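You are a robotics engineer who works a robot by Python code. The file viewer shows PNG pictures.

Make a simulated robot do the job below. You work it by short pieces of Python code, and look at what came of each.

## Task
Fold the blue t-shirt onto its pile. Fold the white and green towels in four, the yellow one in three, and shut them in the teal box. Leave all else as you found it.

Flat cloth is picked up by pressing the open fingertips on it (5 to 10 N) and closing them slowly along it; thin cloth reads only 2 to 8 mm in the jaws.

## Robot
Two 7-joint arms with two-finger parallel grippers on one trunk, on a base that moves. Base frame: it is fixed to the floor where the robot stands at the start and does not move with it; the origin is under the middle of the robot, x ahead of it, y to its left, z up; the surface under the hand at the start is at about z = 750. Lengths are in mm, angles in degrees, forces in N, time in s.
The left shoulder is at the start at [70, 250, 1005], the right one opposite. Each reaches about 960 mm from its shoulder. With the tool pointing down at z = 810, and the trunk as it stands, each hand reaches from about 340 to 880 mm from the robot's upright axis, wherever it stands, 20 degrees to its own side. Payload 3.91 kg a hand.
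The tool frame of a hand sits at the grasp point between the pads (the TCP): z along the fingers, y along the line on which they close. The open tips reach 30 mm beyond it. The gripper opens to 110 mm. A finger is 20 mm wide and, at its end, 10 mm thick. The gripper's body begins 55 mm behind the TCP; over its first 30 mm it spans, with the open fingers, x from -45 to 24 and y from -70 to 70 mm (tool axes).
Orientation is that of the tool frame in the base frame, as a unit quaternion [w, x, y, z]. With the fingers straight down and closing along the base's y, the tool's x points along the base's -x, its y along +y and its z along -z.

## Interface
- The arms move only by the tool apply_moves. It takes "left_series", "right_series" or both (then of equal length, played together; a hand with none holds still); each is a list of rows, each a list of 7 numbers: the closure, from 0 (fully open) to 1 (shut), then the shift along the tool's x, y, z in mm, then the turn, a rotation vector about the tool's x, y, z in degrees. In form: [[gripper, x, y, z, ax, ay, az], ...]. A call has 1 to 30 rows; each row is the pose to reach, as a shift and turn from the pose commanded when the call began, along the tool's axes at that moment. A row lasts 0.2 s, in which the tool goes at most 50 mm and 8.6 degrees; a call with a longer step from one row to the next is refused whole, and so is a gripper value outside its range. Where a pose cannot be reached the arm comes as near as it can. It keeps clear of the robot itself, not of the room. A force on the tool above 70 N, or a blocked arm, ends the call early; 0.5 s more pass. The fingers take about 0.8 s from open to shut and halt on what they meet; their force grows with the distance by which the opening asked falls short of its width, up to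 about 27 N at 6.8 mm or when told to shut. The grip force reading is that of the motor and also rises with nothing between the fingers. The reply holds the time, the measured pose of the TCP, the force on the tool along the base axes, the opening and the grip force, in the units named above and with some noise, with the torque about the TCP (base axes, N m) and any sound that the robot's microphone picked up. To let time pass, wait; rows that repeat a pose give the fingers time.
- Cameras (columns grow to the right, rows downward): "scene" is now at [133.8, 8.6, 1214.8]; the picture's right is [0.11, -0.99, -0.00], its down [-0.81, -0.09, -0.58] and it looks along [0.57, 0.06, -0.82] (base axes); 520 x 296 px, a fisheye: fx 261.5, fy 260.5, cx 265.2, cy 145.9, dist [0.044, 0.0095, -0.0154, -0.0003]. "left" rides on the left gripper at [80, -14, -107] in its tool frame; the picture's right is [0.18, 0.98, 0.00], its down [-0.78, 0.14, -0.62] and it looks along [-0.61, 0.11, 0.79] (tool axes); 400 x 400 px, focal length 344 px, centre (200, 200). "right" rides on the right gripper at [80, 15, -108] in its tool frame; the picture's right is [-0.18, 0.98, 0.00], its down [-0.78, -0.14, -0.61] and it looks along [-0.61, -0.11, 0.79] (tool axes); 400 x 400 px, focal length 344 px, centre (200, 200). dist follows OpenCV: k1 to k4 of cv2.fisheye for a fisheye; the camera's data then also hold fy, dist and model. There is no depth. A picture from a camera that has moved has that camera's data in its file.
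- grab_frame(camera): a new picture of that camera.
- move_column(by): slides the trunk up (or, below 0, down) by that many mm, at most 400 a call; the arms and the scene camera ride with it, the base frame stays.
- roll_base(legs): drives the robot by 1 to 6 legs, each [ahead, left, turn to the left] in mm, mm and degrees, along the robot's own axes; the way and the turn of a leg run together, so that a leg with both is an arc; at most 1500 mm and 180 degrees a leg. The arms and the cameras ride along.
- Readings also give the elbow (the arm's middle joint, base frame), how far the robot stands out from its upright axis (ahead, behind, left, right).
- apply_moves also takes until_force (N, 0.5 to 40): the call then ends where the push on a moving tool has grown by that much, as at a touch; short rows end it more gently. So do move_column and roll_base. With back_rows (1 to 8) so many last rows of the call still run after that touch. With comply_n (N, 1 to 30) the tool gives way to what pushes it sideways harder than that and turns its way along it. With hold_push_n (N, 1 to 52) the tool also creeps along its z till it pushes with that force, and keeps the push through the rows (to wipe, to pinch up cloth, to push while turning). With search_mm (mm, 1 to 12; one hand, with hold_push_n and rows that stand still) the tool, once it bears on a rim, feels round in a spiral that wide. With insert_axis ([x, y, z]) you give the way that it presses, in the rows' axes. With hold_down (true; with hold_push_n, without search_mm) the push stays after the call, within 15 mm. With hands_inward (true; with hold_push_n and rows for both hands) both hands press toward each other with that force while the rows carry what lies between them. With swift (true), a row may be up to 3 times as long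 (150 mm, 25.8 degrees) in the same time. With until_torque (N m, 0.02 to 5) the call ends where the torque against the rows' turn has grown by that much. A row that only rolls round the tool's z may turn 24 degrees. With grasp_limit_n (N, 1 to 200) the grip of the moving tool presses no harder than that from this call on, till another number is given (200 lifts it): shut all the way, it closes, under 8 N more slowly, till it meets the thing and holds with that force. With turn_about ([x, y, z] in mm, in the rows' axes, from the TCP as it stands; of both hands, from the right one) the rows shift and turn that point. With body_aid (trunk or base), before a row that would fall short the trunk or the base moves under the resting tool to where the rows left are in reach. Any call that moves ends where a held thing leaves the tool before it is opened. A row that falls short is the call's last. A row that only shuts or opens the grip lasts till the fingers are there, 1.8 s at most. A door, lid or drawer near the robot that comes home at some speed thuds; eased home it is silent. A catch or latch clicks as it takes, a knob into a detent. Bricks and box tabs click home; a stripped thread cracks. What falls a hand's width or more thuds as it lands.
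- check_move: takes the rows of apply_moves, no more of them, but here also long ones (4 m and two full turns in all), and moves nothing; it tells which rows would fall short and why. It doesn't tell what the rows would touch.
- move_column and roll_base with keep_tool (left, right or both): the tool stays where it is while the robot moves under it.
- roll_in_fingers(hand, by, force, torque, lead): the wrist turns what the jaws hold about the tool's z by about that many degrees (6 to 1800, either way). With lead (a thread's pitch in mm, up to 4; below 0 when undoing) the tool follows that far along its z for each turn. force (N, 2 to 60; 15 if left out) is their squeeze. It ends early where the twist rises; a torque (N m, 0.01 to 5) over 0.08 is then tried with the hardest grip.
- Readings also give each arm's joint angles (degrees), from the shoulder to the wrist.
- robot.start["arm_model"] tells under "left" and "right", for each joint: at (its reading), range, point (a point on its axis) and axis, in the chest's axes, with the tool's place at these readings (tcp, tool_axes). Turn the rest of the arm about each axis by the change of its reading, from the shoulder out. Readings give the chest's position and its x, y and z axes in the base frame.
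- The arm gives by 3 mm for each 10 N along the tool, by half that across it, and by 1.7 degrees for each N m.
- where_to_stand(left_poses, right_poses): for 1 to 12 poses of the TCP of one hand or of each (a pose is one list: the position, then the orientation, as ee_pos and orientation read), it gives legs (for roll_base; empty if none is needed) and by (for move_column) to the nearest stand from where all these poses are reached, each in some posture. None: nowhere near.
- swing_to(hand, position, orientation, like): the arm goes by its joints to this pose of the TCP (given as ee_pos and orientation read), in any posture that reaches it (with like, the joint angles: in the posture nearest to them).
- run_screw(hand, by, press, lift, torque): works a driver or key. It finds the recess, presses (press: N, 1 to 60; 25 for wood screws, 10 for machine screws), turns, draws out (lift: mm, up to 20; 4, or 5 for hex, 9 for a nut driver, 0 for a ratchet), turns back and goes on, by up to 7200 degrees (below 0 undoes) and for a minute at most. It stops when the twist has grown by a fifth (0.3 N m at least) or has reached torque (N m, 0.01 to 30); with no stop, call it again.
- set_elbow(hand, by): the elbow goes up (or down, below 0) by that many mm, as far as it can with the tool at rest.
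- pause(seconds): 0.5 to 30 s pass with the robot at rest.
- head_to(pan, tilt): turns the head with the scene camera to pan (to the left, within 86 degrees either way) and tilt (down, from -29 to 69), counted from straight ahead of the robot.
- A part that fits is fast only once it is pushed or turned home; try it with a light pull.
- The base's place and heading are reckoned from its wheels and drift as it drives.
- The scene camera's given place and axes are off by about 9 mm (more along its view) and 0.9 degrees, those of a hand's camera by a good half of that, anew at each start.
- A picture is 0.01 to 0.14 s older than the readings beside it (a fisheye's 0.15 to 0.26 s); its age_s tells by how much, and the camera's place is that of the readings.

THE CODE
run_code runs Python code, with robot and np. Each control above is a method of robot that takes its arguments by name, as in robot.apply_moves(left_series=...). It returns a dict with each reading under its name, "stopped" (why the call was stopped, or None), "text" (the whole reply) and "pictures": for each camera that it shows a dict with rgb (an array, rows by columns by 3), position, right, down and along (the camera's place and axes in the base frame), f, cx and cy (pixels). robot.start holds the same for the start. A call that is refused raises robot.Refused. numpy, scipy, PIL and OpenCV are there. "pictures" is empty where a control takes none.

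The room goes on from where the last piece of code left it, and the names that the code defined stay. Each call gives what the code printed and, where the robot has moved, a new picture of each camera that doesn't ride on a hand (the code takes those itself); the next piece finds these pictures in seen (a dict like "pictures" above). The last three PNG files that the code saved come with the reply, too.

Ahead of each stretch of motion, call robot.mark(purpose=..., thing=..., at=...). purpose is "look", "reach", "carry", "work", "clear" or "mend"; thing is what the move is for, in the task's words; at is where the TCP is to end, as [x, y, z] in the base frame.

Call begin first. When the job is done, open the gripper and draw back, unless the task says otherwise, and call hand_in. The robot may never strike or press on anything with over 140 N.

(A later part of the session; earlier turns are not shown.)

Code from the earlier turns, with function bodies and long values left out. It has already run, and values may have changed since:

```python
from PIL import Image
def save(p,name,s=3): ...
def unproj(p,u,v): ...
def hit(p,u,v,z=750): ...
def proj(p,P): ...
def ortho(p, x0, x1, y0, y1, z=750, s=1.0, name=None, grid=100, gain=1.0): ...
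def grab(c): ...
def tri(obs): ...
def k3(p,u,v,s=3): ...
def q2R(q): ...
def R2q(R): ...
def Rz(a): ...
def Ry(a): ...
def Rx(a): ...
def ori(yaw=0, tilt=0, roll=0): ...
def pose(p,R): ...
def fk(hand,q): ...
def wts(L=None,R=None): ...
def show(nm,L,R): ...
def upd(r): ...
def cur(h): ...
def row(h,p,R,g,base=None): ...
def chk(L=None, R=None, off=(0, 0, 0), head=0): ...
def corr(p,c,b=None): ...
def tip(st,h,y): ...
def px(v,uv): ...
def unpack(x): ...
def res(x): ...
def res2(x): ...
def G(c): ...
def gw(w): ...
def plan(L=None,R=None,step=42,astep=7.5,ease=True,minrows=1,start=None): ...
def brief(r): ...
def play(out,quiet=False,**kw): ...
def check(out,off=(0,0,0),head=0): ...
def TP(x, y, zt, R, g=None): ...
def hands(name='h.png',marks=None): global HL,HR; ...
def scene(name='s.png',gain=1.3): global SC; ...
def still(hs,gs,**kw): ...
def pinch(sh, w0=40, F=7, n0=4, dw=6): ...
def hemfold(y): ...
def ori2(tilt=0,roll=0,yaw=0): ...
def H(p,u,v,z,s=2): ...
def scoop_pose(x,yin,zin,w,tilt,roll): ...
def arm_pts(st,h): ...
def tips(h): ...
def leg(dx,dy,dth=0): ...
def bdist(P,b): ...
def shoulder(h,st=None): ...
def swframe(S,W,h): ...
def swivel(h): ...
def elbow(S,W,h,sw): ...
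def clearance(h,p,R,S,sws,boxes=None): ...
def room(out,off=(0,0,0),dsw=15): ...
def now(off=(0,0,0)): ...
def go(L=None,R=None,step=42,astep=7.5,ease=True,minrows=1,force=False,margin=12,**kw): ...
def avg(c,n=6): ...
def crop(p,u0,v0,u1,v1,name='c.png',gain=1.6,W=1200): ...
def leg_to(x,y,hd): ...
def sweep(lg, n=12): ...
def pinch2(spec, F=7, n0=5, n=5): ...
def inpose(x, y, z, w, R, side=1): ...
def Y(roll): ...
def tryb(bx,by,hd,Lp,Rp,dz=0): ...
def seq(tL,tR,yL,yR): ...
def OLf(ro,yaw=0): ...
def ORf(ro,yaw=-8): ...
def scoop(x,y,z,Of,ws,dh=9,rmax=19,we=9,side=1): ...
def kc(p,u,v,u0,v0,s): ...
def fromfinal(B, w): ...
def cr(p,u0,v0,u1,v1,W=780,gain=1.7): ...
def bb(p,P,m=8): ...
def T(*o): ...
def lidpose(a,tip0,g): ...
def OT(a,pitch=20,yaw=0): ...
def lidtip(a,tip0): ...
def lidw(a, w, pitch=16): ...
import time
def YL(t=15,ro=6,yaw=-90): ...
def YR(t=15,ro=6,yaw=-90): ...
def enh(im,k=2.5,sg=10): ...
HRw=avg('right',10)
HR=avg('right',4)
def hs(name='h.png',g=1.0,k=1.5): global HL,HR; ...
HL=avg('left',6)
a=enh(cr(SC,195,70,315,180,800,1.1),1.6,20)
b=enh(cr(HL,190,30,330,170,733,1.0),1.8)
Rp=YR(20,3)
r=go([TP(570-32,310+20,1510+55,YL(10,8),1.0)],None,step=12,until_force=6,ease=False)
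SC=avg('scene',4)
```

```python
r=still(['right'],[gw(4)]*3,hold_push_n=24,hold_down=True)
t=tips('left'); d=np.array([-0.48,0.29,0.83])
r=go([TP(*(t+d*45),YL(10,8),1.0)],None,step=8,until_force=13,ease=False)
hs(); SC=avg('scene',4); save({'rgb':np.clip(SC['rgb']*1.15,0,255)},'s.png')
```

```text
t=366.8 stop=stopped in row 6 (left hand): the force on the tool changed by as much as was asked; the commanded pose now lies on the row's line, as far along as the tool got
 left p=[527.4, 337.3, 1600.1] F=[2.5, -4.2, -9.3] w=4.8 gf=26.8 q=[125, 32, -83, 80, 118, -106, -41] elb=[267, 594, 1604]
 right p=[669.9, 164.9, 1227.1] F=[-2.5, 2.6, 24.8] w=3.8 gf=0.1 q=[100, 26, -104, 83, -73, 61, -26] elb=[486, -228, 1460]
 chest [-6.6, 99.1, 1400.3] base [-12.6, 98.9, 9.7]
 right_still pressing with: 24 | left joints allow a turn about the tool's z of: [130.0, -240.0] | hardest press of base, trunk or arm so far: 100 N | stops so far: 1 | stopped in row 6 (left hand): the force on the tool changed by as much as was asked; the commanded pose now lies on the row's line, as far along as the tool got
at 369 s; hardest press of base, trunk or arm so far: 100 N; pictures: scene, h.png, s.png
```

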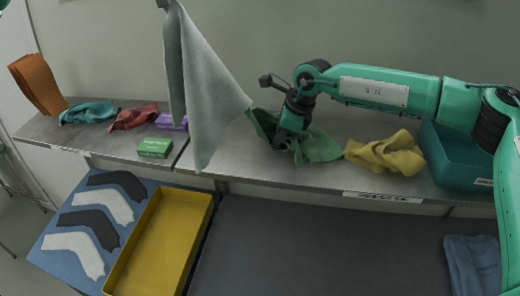

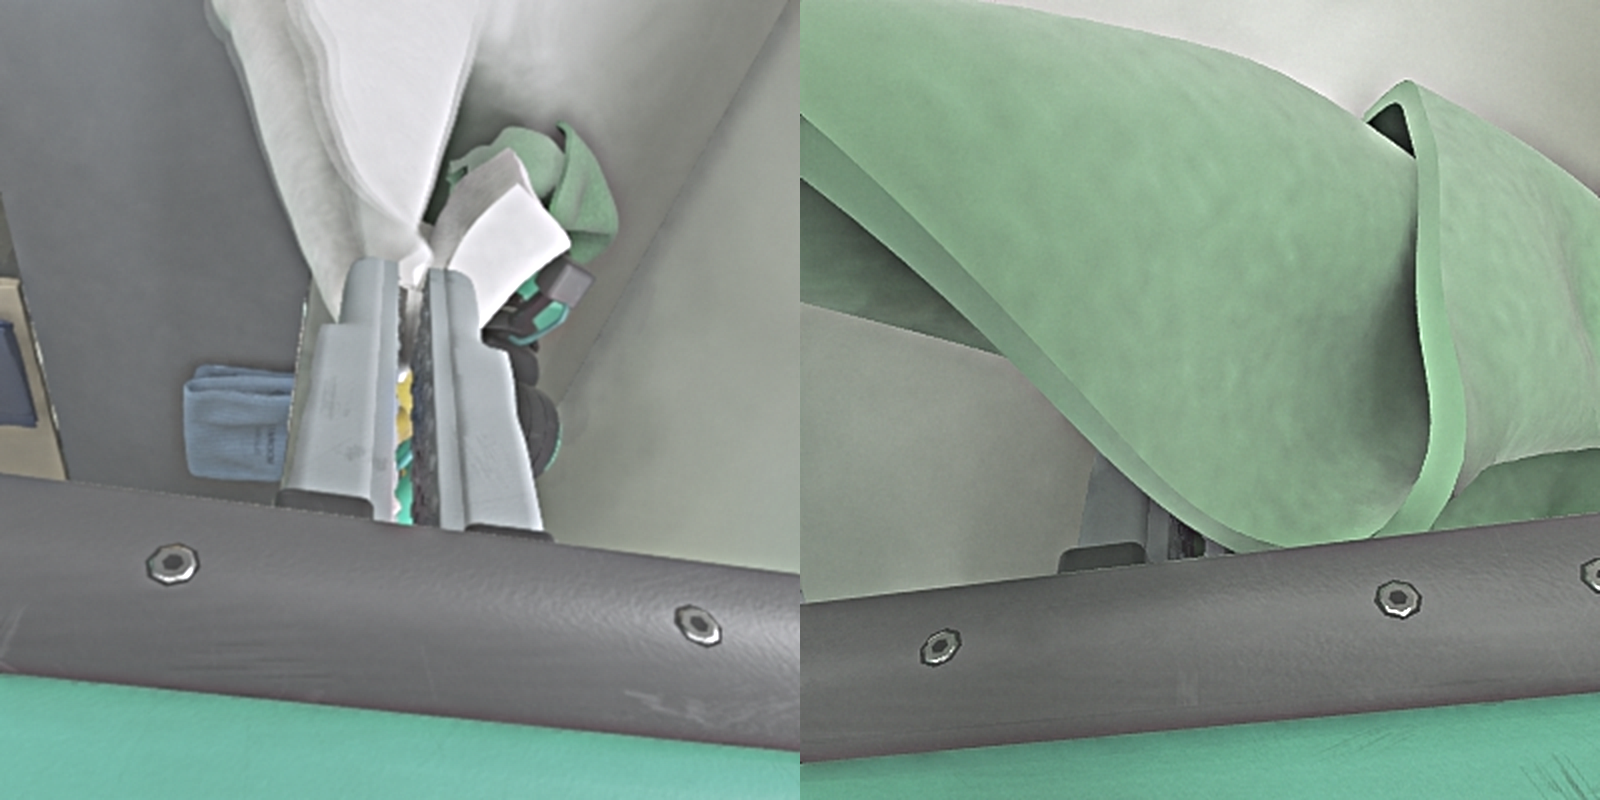

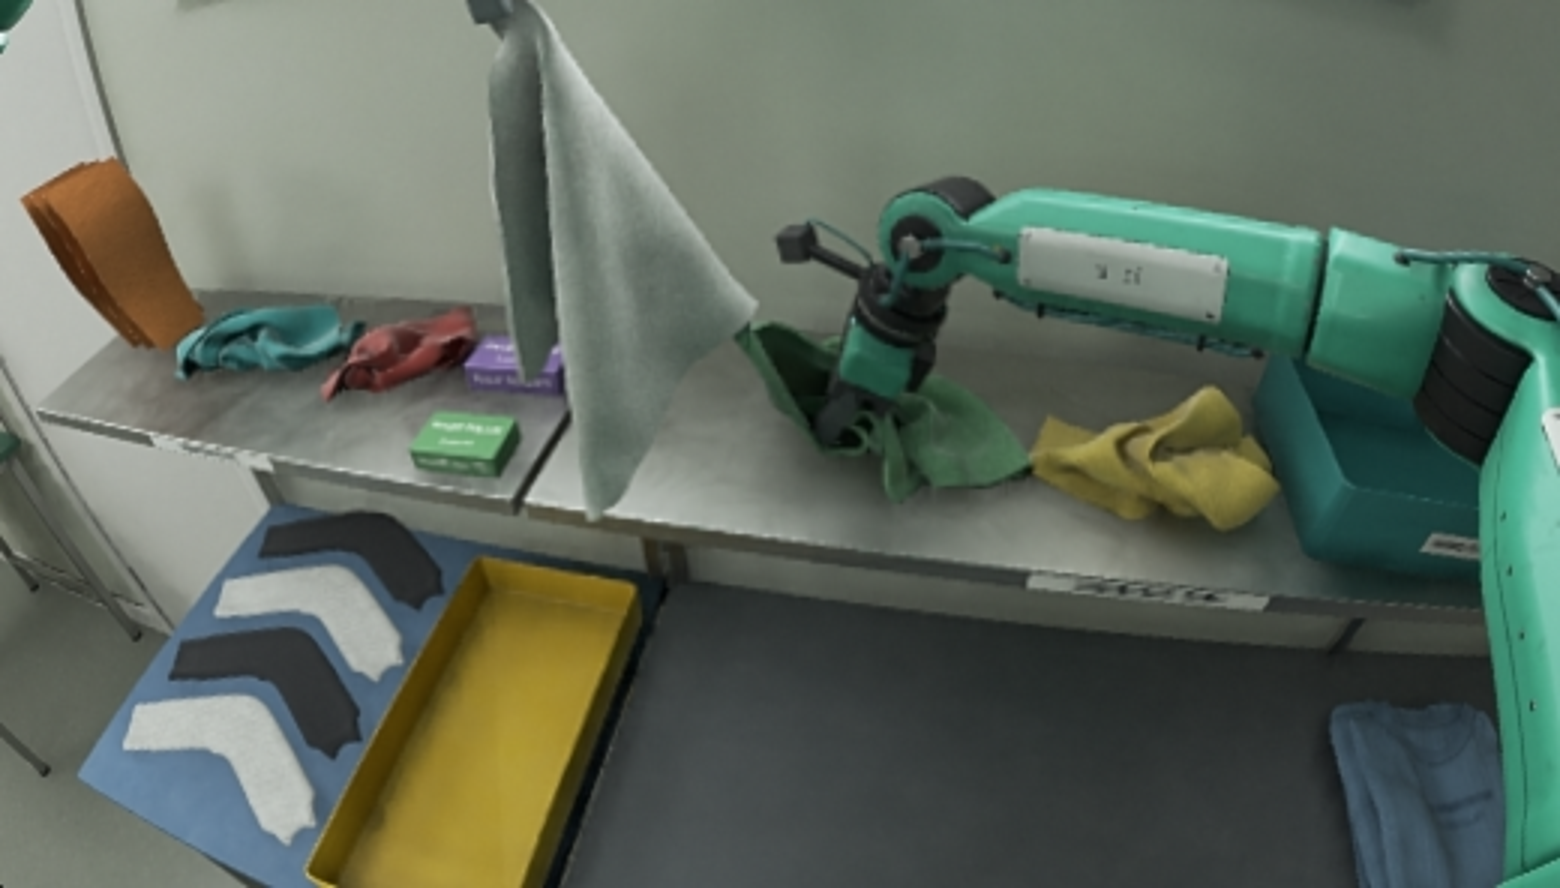

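```python
SC=avg('scene',16); HL=avg('left',6)
a=enh(cr(SC,230,88,280,138,800,1.1),1.6,20); b=enh(cr(HL,205,45,305,145,800,1.0),1.8)
Image.fromarray(np.hstack([a,b])).save('a.png')
r=upd(robot.pause(seconds=0.5)); brief(r)
```

```text
t=369.8 stop=None
 left p=[528.2, 338.5, 1599.9] F=[2.5, -4.6, -9.8] w=4.8 gf=27.2 q=[125, 32, -83, 80, 118, -106, -42] elb=[267, 595, 1603]
 right p=[670.0, 165.0, 1227.1] F=[-2.8, 2.5, 25.1] w=3.8 gf=1.1 q=[100, 26, -104, 83, -73, 61, -26] elb=[485, -228, 1459]
 chest [-6.6, 99.2, 1400.2] base [-12.6, 98.9, 9.7]
 left_mean force: [2.53, -4.41, -9.41] | right_mean force: [-3.05, 2.7, 25.24] | right_still pressing with: 24 | hardest press of base, trunk or arm so far: 100 N | stops so far: 1
at 370 s; hardest press of base, trunk or arm so far: 100 N; pictures: scene, a.png
```

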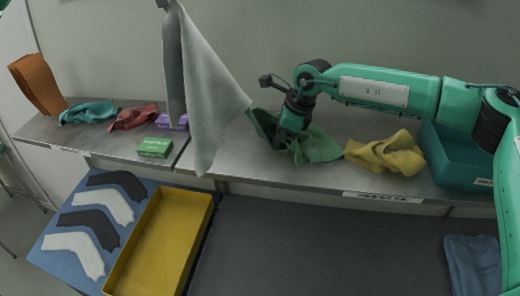

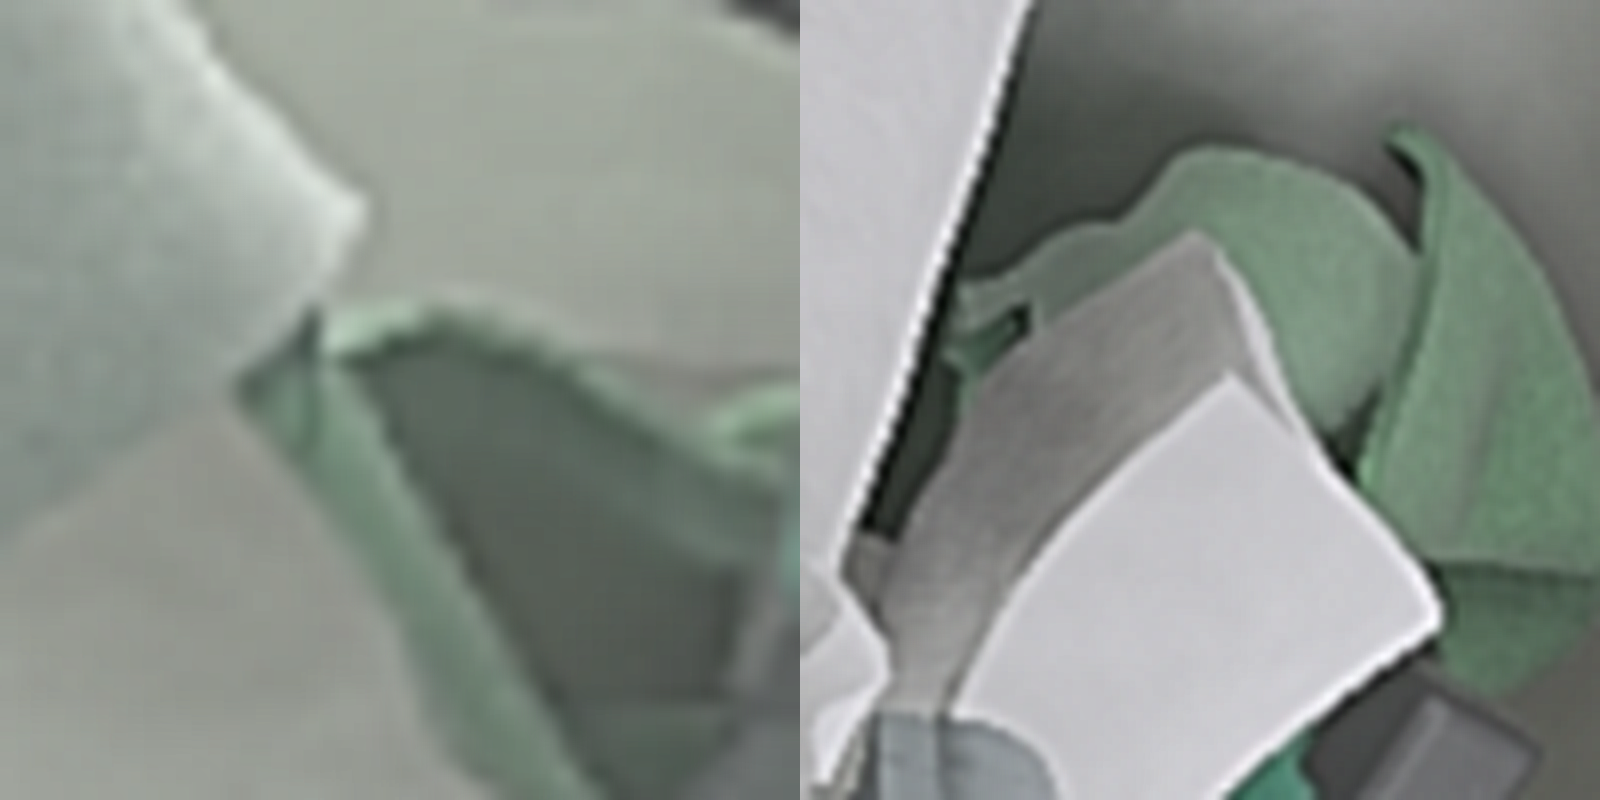

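```python
r=still(['right'],[gw(4)]*3,hold_push_n=38,hold_down=True)
t=tips('left'); d=np.array([-0.35,0.38,0.86])
r=go([TP(*(t+d*50),YL(10,8),1.0)],None,step=10,until_force=18,ease=False)
hs(); SC=avg('scene',4); save({'rgb':np.clip(SC['rgb']*1.15,0,255)},'s.png')
```

```text
t=374.1 stop=stopped in row 6 (left hand): the force on the tool changed by as much as was asked; the commanded pose now lies on the row's line, as far along as the tool got
 left p=[515.0, 351.2, 1627.4] F=[5.2, -7.9, -18.9] w=2.9 gf=26.7 q=[131, 32, -88, 78, 123, -106, -44] elb=[244, 594, 1628]
 right p=[668.9, 170.4, 1227.1] F=[-5.1, 6.8, 41.2] w=4.3 gf=2.0 q=[100, 25, -104, 83, -73, 61, -26] elb=[486, -226, 1457]
 chest [-7.7, 99.0, 1400.1] base [-12.6, 98.9, 9.7]
 right_still pressing with: 38 | left joints allow a turn about the tool's z of: [130.0, -240.0] | hardest press of base, trunk or arm so far: 100 N | stops so far: 1 | stopped in row 6 (left hand): the force on the tool changed by as much as was asked; the commanded pose now lies on the row's line, as far along as the tool got
at 380 s; hardest press of base, trunk or arm so far: 100 N; pictures: scene, h.png, s.png
```

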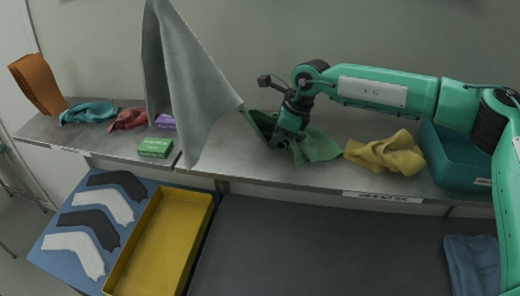

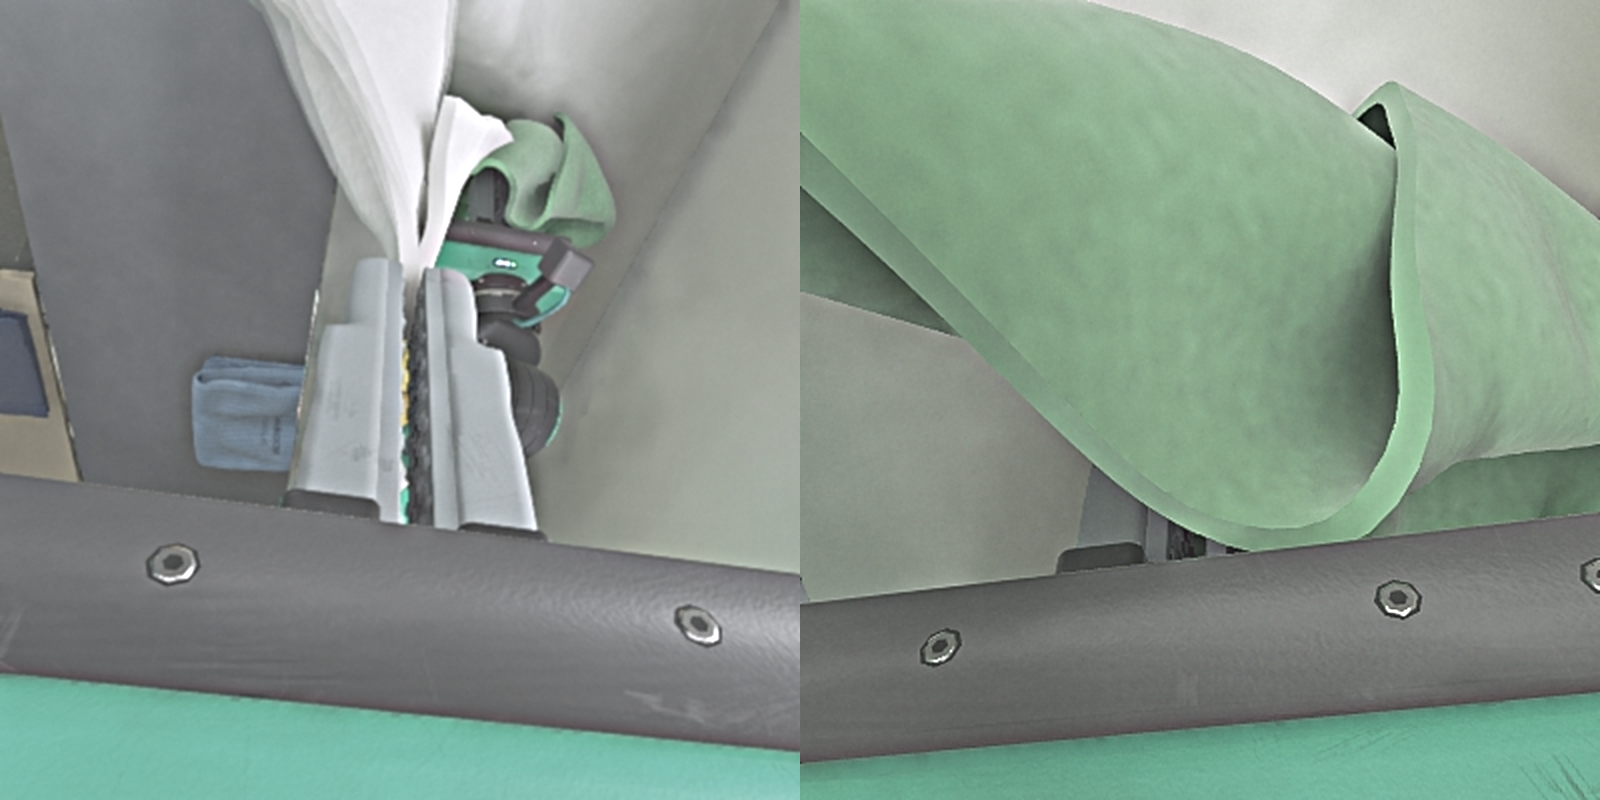

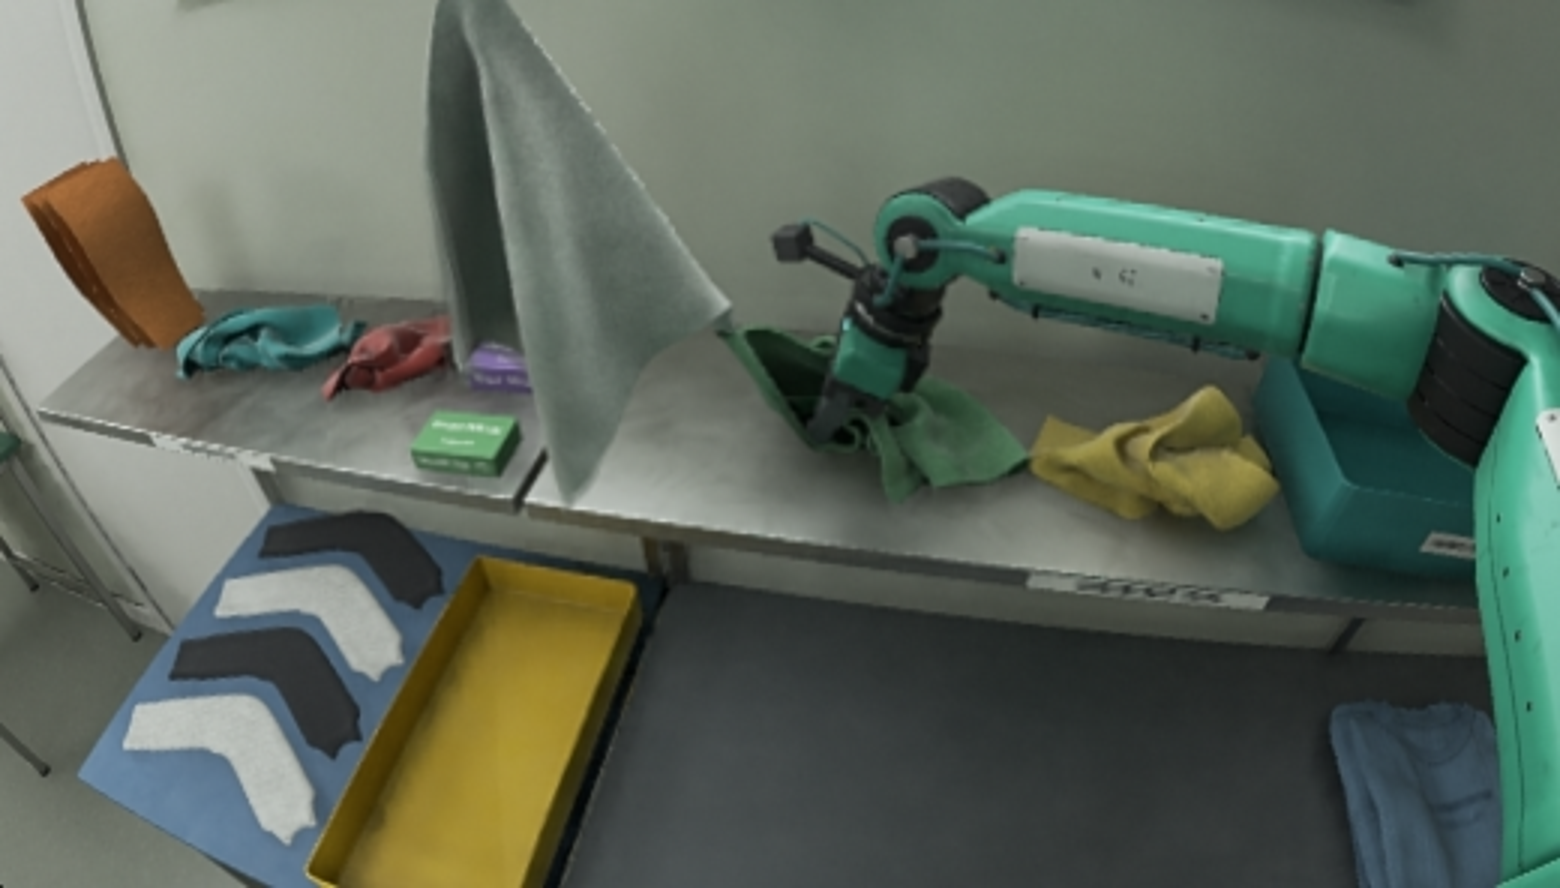

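```python
r=go([TP(555,322,1545,YL(10,8),1.0)],None,step=25,quiet=True)
robot.mark(purpose='mend',thing='green towel',at=[620,120,1330])
r=go(None,[TP(668,150,1245,YR(22,3),gw(10)),TP(630,130,1310,YR(50,5),gw(60))],step=25)
hs(); SC=avg('scene',8); save({'rgb':np.clip(SC['rgb']*1.15,0,255)},'s.png')
```

```text
t=384.3 stop=None
 left p=[551.9, 328.0, 1580.2] F=[-0.5, -0.8, -0.1] w=2.9 gf=26.9 q=[126, 30, -89, 78, 120, -101, -44] elb=[271, 584, 1608]
 right p=[630.4, 107.1, 1307.7] F=[0.0, 0.3, 0.4] w=59.8 gf=0.1 q=[96, 46, -93, 101, -65, 45, -32] elb=[431, -361, 1430]
 chest [-4.6, 98.7, 1398.0] base [-12.6, 98.9, 9.7]
 right joints allow a turn about the tool's z of: [260.0, -140.0] | hardest press of base, trunk or arm so far: 100 N | stops so far: 1
at 387 s; hardest press of base, trunk or arm so far: 100 N; pictures: scene, h.png, s.png
```

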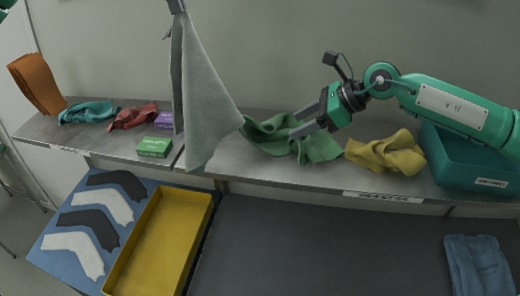

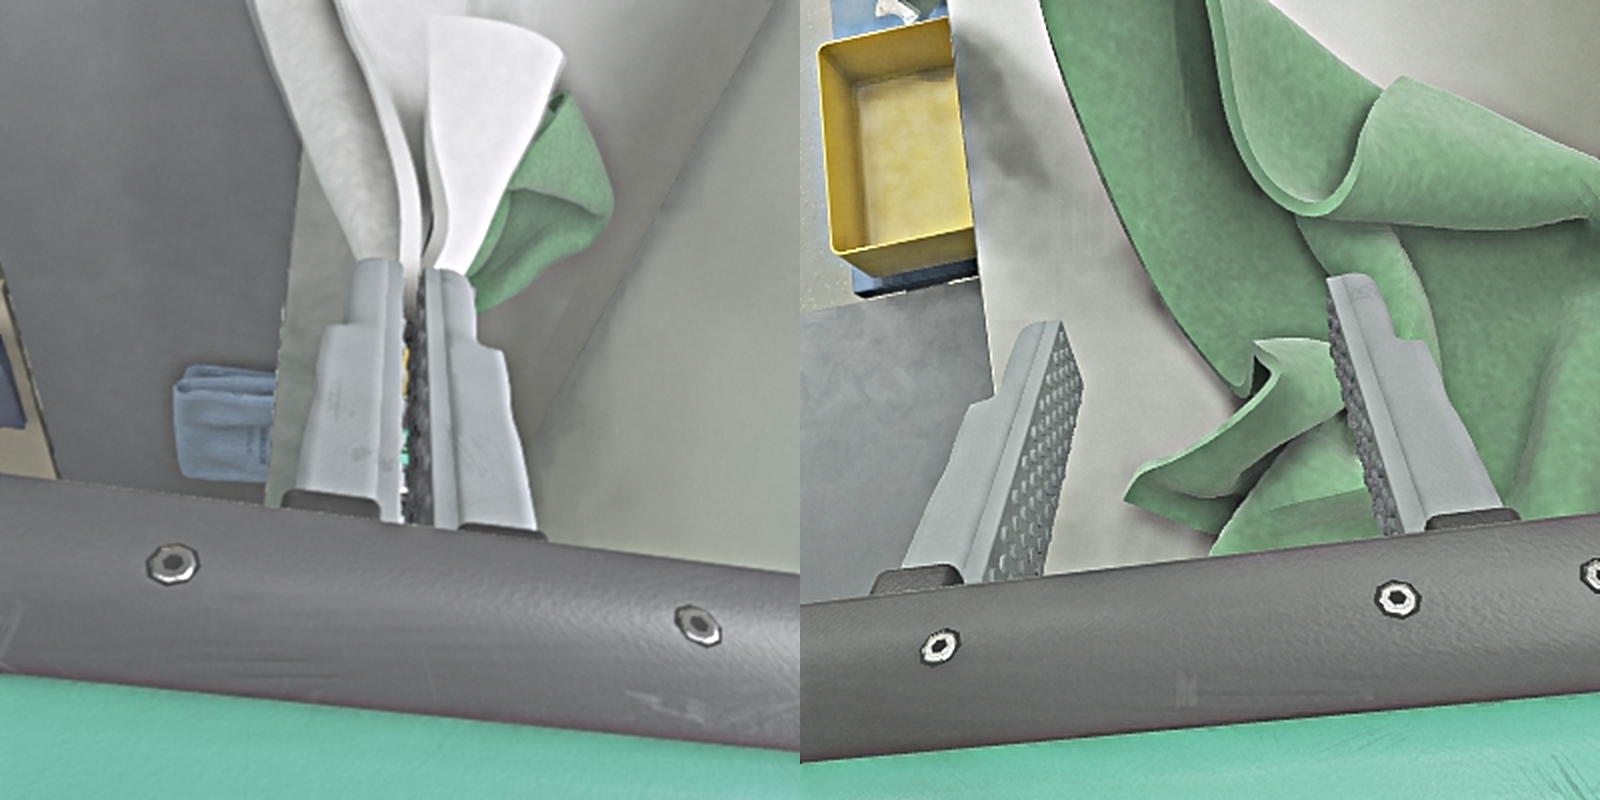

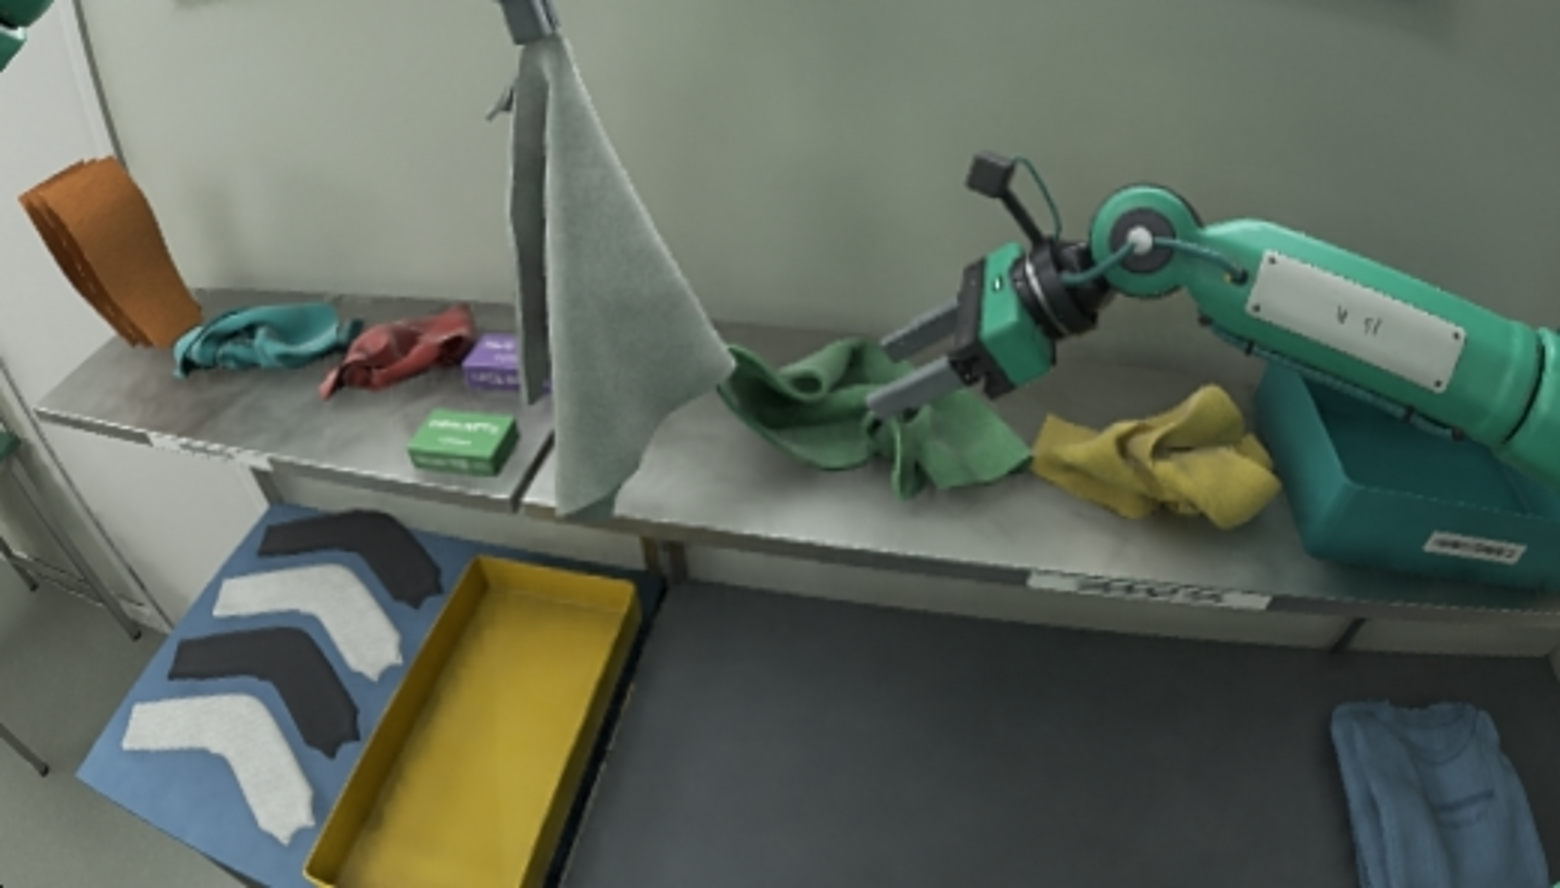

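```python
print(T((SC,735/3,350/3),(HL,562/2,92/2)),T((SC,733/3,368/3),(HL,563/2,50/2)))
crop(SC,150,0,200,60,name='a.png',gain=1.3,W=600)
```

```text
(array([ 694.5,  254.3, 1263.8]), [3.7, 3.7]) (array([ 701.3,  262.9, 1235.5]), [1.5, 1.5])
at 387 s; hardest press of base, trunk or arm so far: 100 N; pictures: a.png
```

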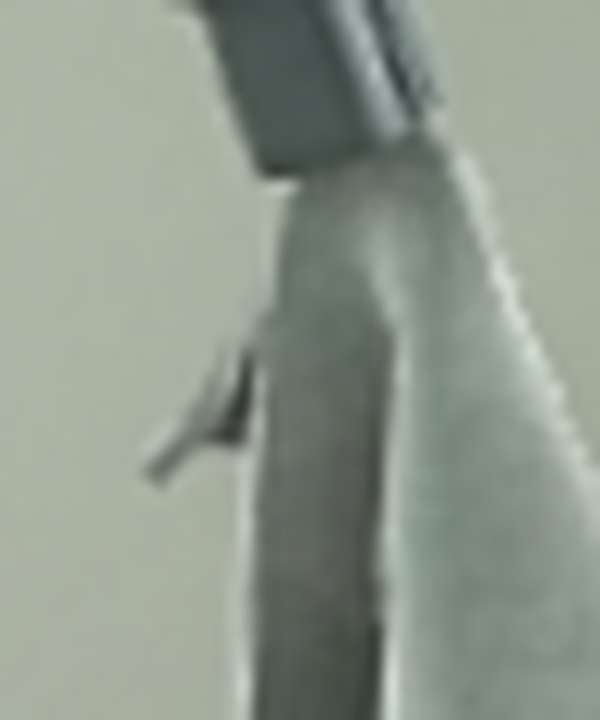

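```python
robot.mark(purpose='mend',thing='green towel',at=[650,165,1328])
r=go(None,[TP(652,192,1316,YR(64,3),gw(80))],step=25)
HR=avg('right',8); HRj1=HR; Image.fromarray(enh(cr(HR,0,0,400,400,1200,1.0),1.6)).save('a.png')
```

```text
t=388.0 stop=None
 left p=[551.8, 328.2, 1580.0] F=[-0.4, -0.7, -0.2] w=2.9 gf=27.7 q=[126, 30, -89, 78, 120, -101, -44] elb=[271, 585, 1608]
 right p=[650.3, 165.9, 1328.7] F=[0.0, 0.4, 0.4] w=79.7 gf=0.0 q=[87, 41, -84, 95, -56, 38, -42] elb=[452, -327, 1386]
 chest [-4.5, 98.9, 1398.0] base [-12.6, 98.9, 9.7]
 right joints allow a turn about the tool's z of: [290.0, -140.0] | hardest press of base, trunk or arm so far: 100 N | stops so far: 1
at 388 s; hardest press of base, trunk or arm so far: 100 N; pictures: scene, a.png
```

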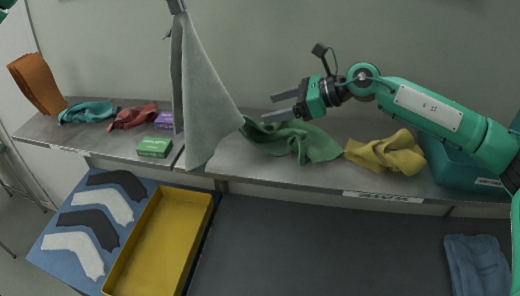

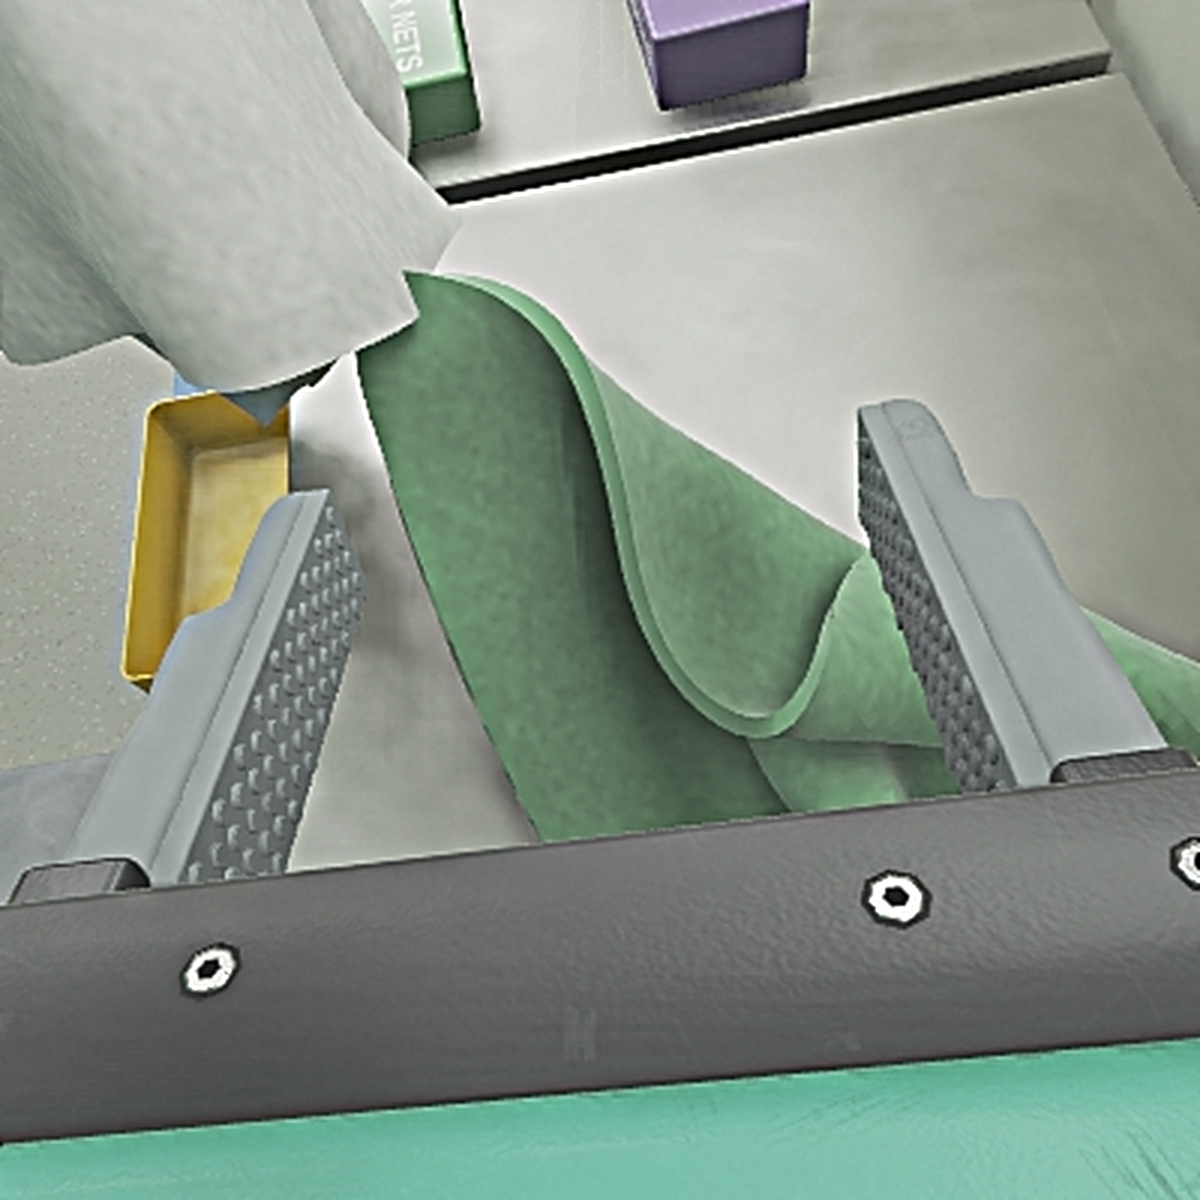

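```python
robot.mark(purpose='reach',thing='green towel',at=[645,112,1352])
r=go(None,[TP(645,120,1325,YR(16,3),gw(90))],step=30)
HR=avg('right',8); HRg=HR; Image.fromarray(enh(cr(HR,0,0,400,300,1200,1.0),1.6)).save('a.png')
SC=avg('scene',10); SH6=SC; Image.fromarray(enh(cr(SC,230,95,360,185,1200,1.1),1.5,20)).save('b.png')
Image.fromarray(np.hstack([enh(cr(HRw,170,60,290,140,700,1.0),1.6),enh(cr(HRj1,80,60,200,140,700,1.0),1.6)])).save('c.png')
```

```text
t=390.3 stop=None
 left p=[552.0, 328.8, 1579.7] F=[-0.5, -1.1, -0.5] w=2.9 gf=26.7 q=[126, 30, -89, 78, 120, -101, -44] elb=[271, 586, 1609]
 right p=[643.5, 112.0, 1353.1] F=[0.0, 0.4, 0.4] w=89.8 gf=0.1 q=[112, 31, -102, 89, -67, 74, -25] elb=[455, -269, 1532]
 chest [-4.8, 99.1, 1400.4] base [-12.6, 98.9, 9.7]
 right joints allow a turn about the tool's z of: [220.0, -150.0] | hardest press of base, trunk or arm so far: 100 N | stops so far: 1
at 391 s; hardest press of base, trunk or arm so far: 100 N; pictures: scene, a.png, b.png, c.png
```

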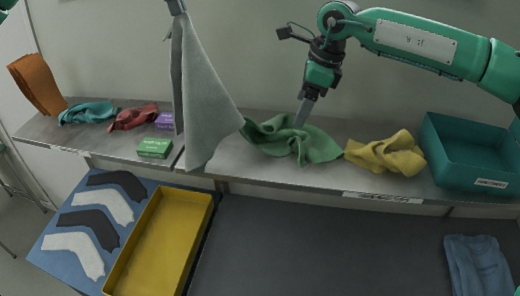

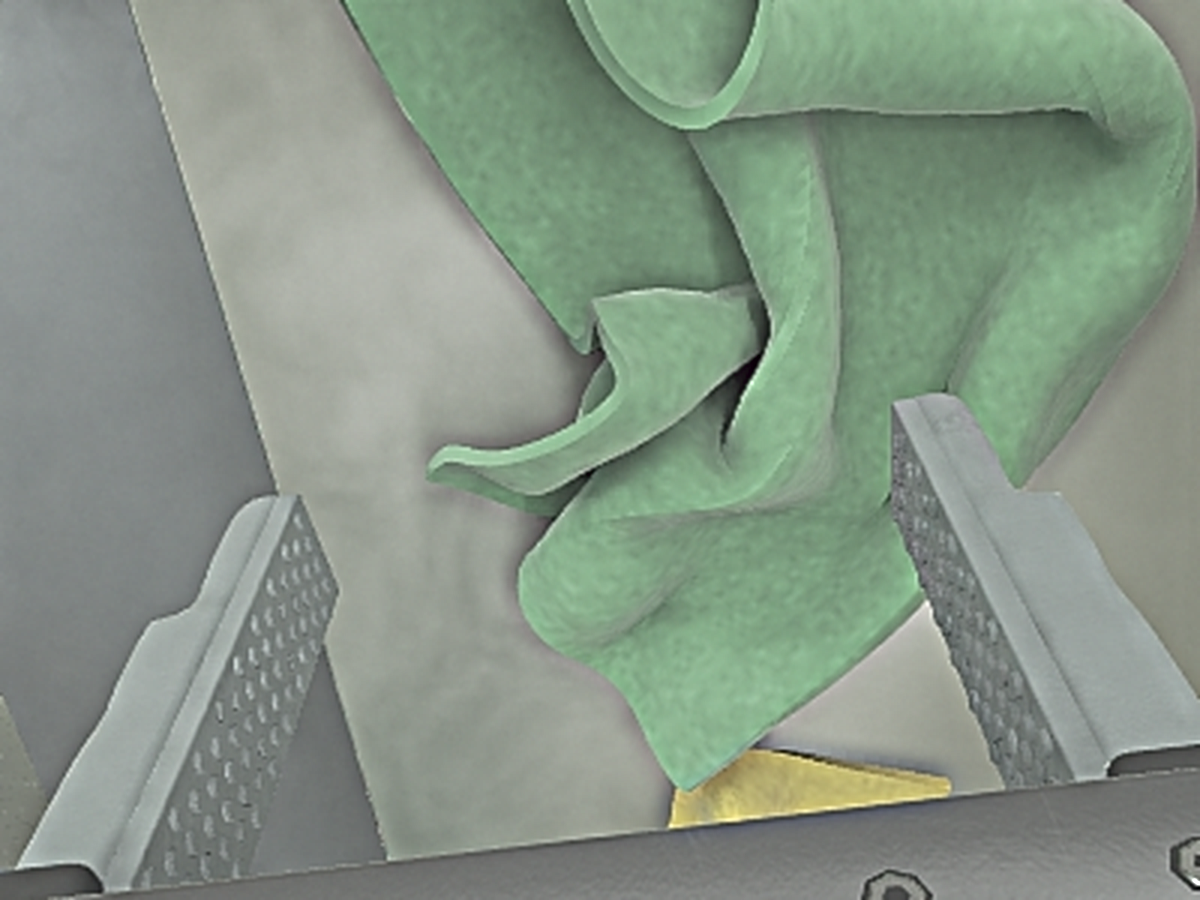

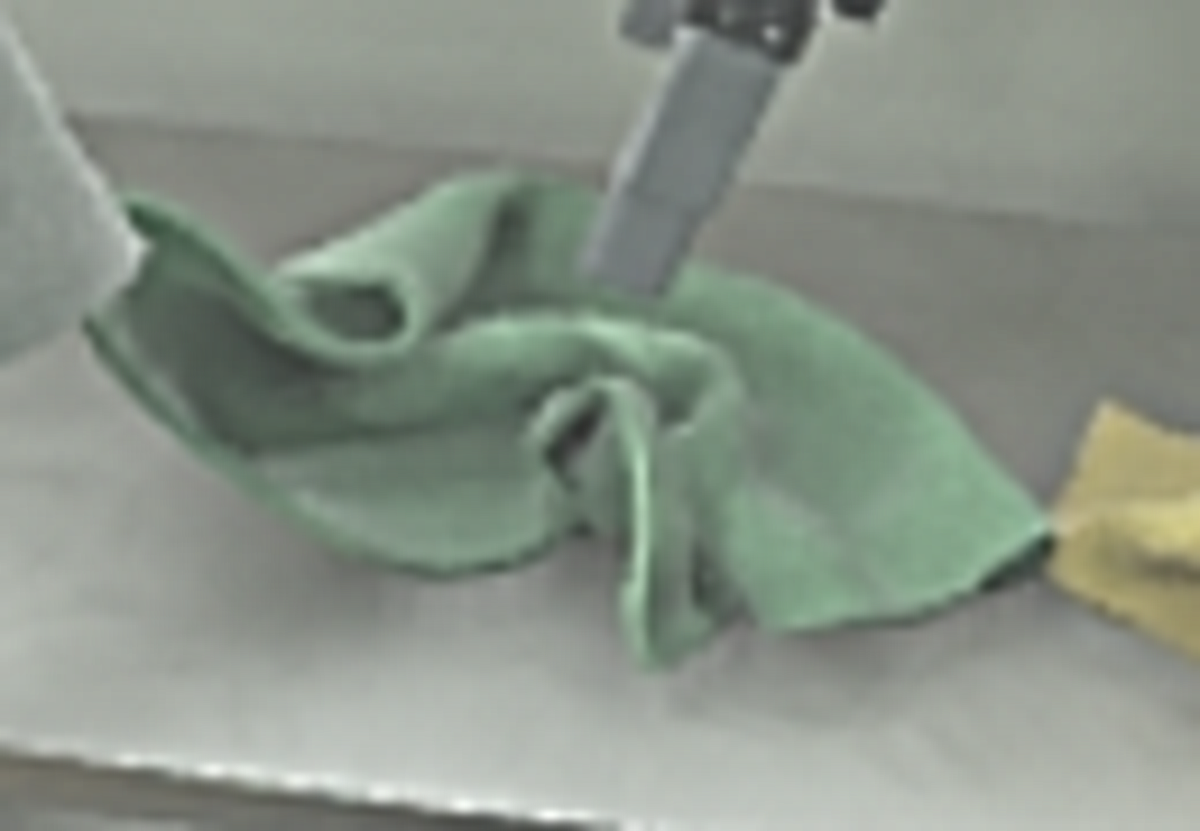

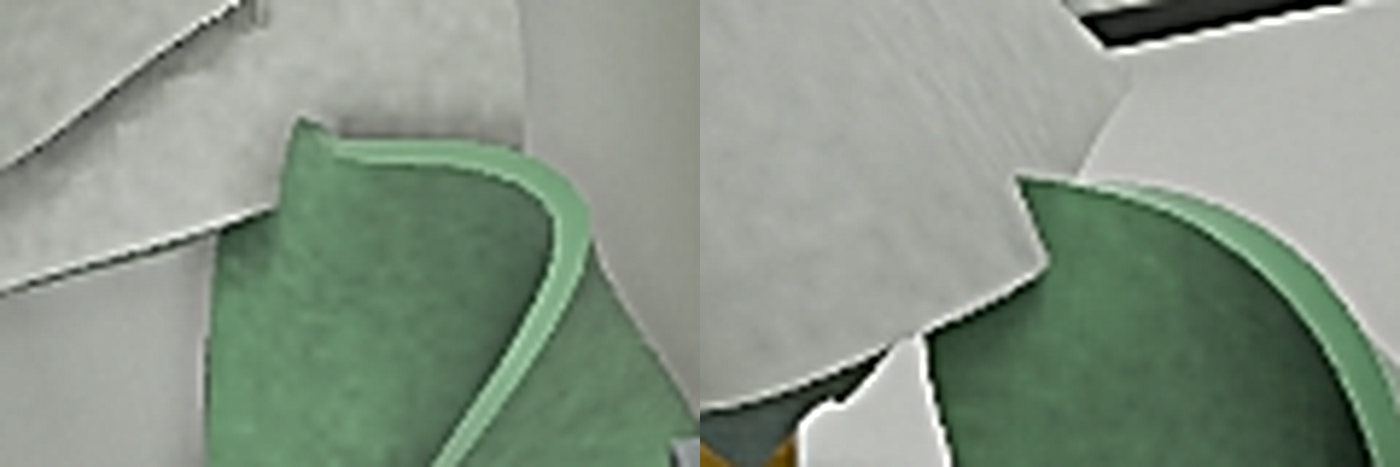

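```python
robot.mark(purpose='carry',thing='white and green towels',at=[370,110,1590])
L=[TP(490,310,1570,YL(10,8),1.0)]; R=[TP(520,0,1335,YR(35,5),gw(60))]
r=go(L,R,step=30,quiet=True)
lg=leg_to(-130,-20,0); print(sweep(lg))
r=upd(robot.roll_base(legs=[lg])); brief(r)
upd(robot.head_to(pan=8,tilt=42))
time.sleep(2.5)
SC=avg('scene',6); save({'rgb':np.clip(SC['rgb']*1.2,0,255)},'s.png'); hs()
```

```text
({'left': (289, 'hand/wall'), 'right': (120, 'hand/box')}, 325)
t=395.9 stop=None
 left p=[394.2, 105.7, 1599.0] F=[-1.0, -0.8, -0.6] w=2.9 gf=27.4 q=[130, 34, -86, 88, 124, -102, -36] elb=[206, 434, 1621]
 right p=[371.0, -224.9, 1359.4] F=[-0.1, 0.3, 0.4] w=58.8 gf=0.1 q=[113, 65, -97, 121, -66, 62, -24] elb=[116, -623, 1471]
 chest [-126.1, -22.9, 1399.9] base [-126.8, -17.9, -0.1]
 hardest press of base, trunk or arm so far: 100 N | stops so far: 1
at 405 s; hardest press of base, trunk or arm so far: 100 N; pictures: scene, s.png, h.png
```

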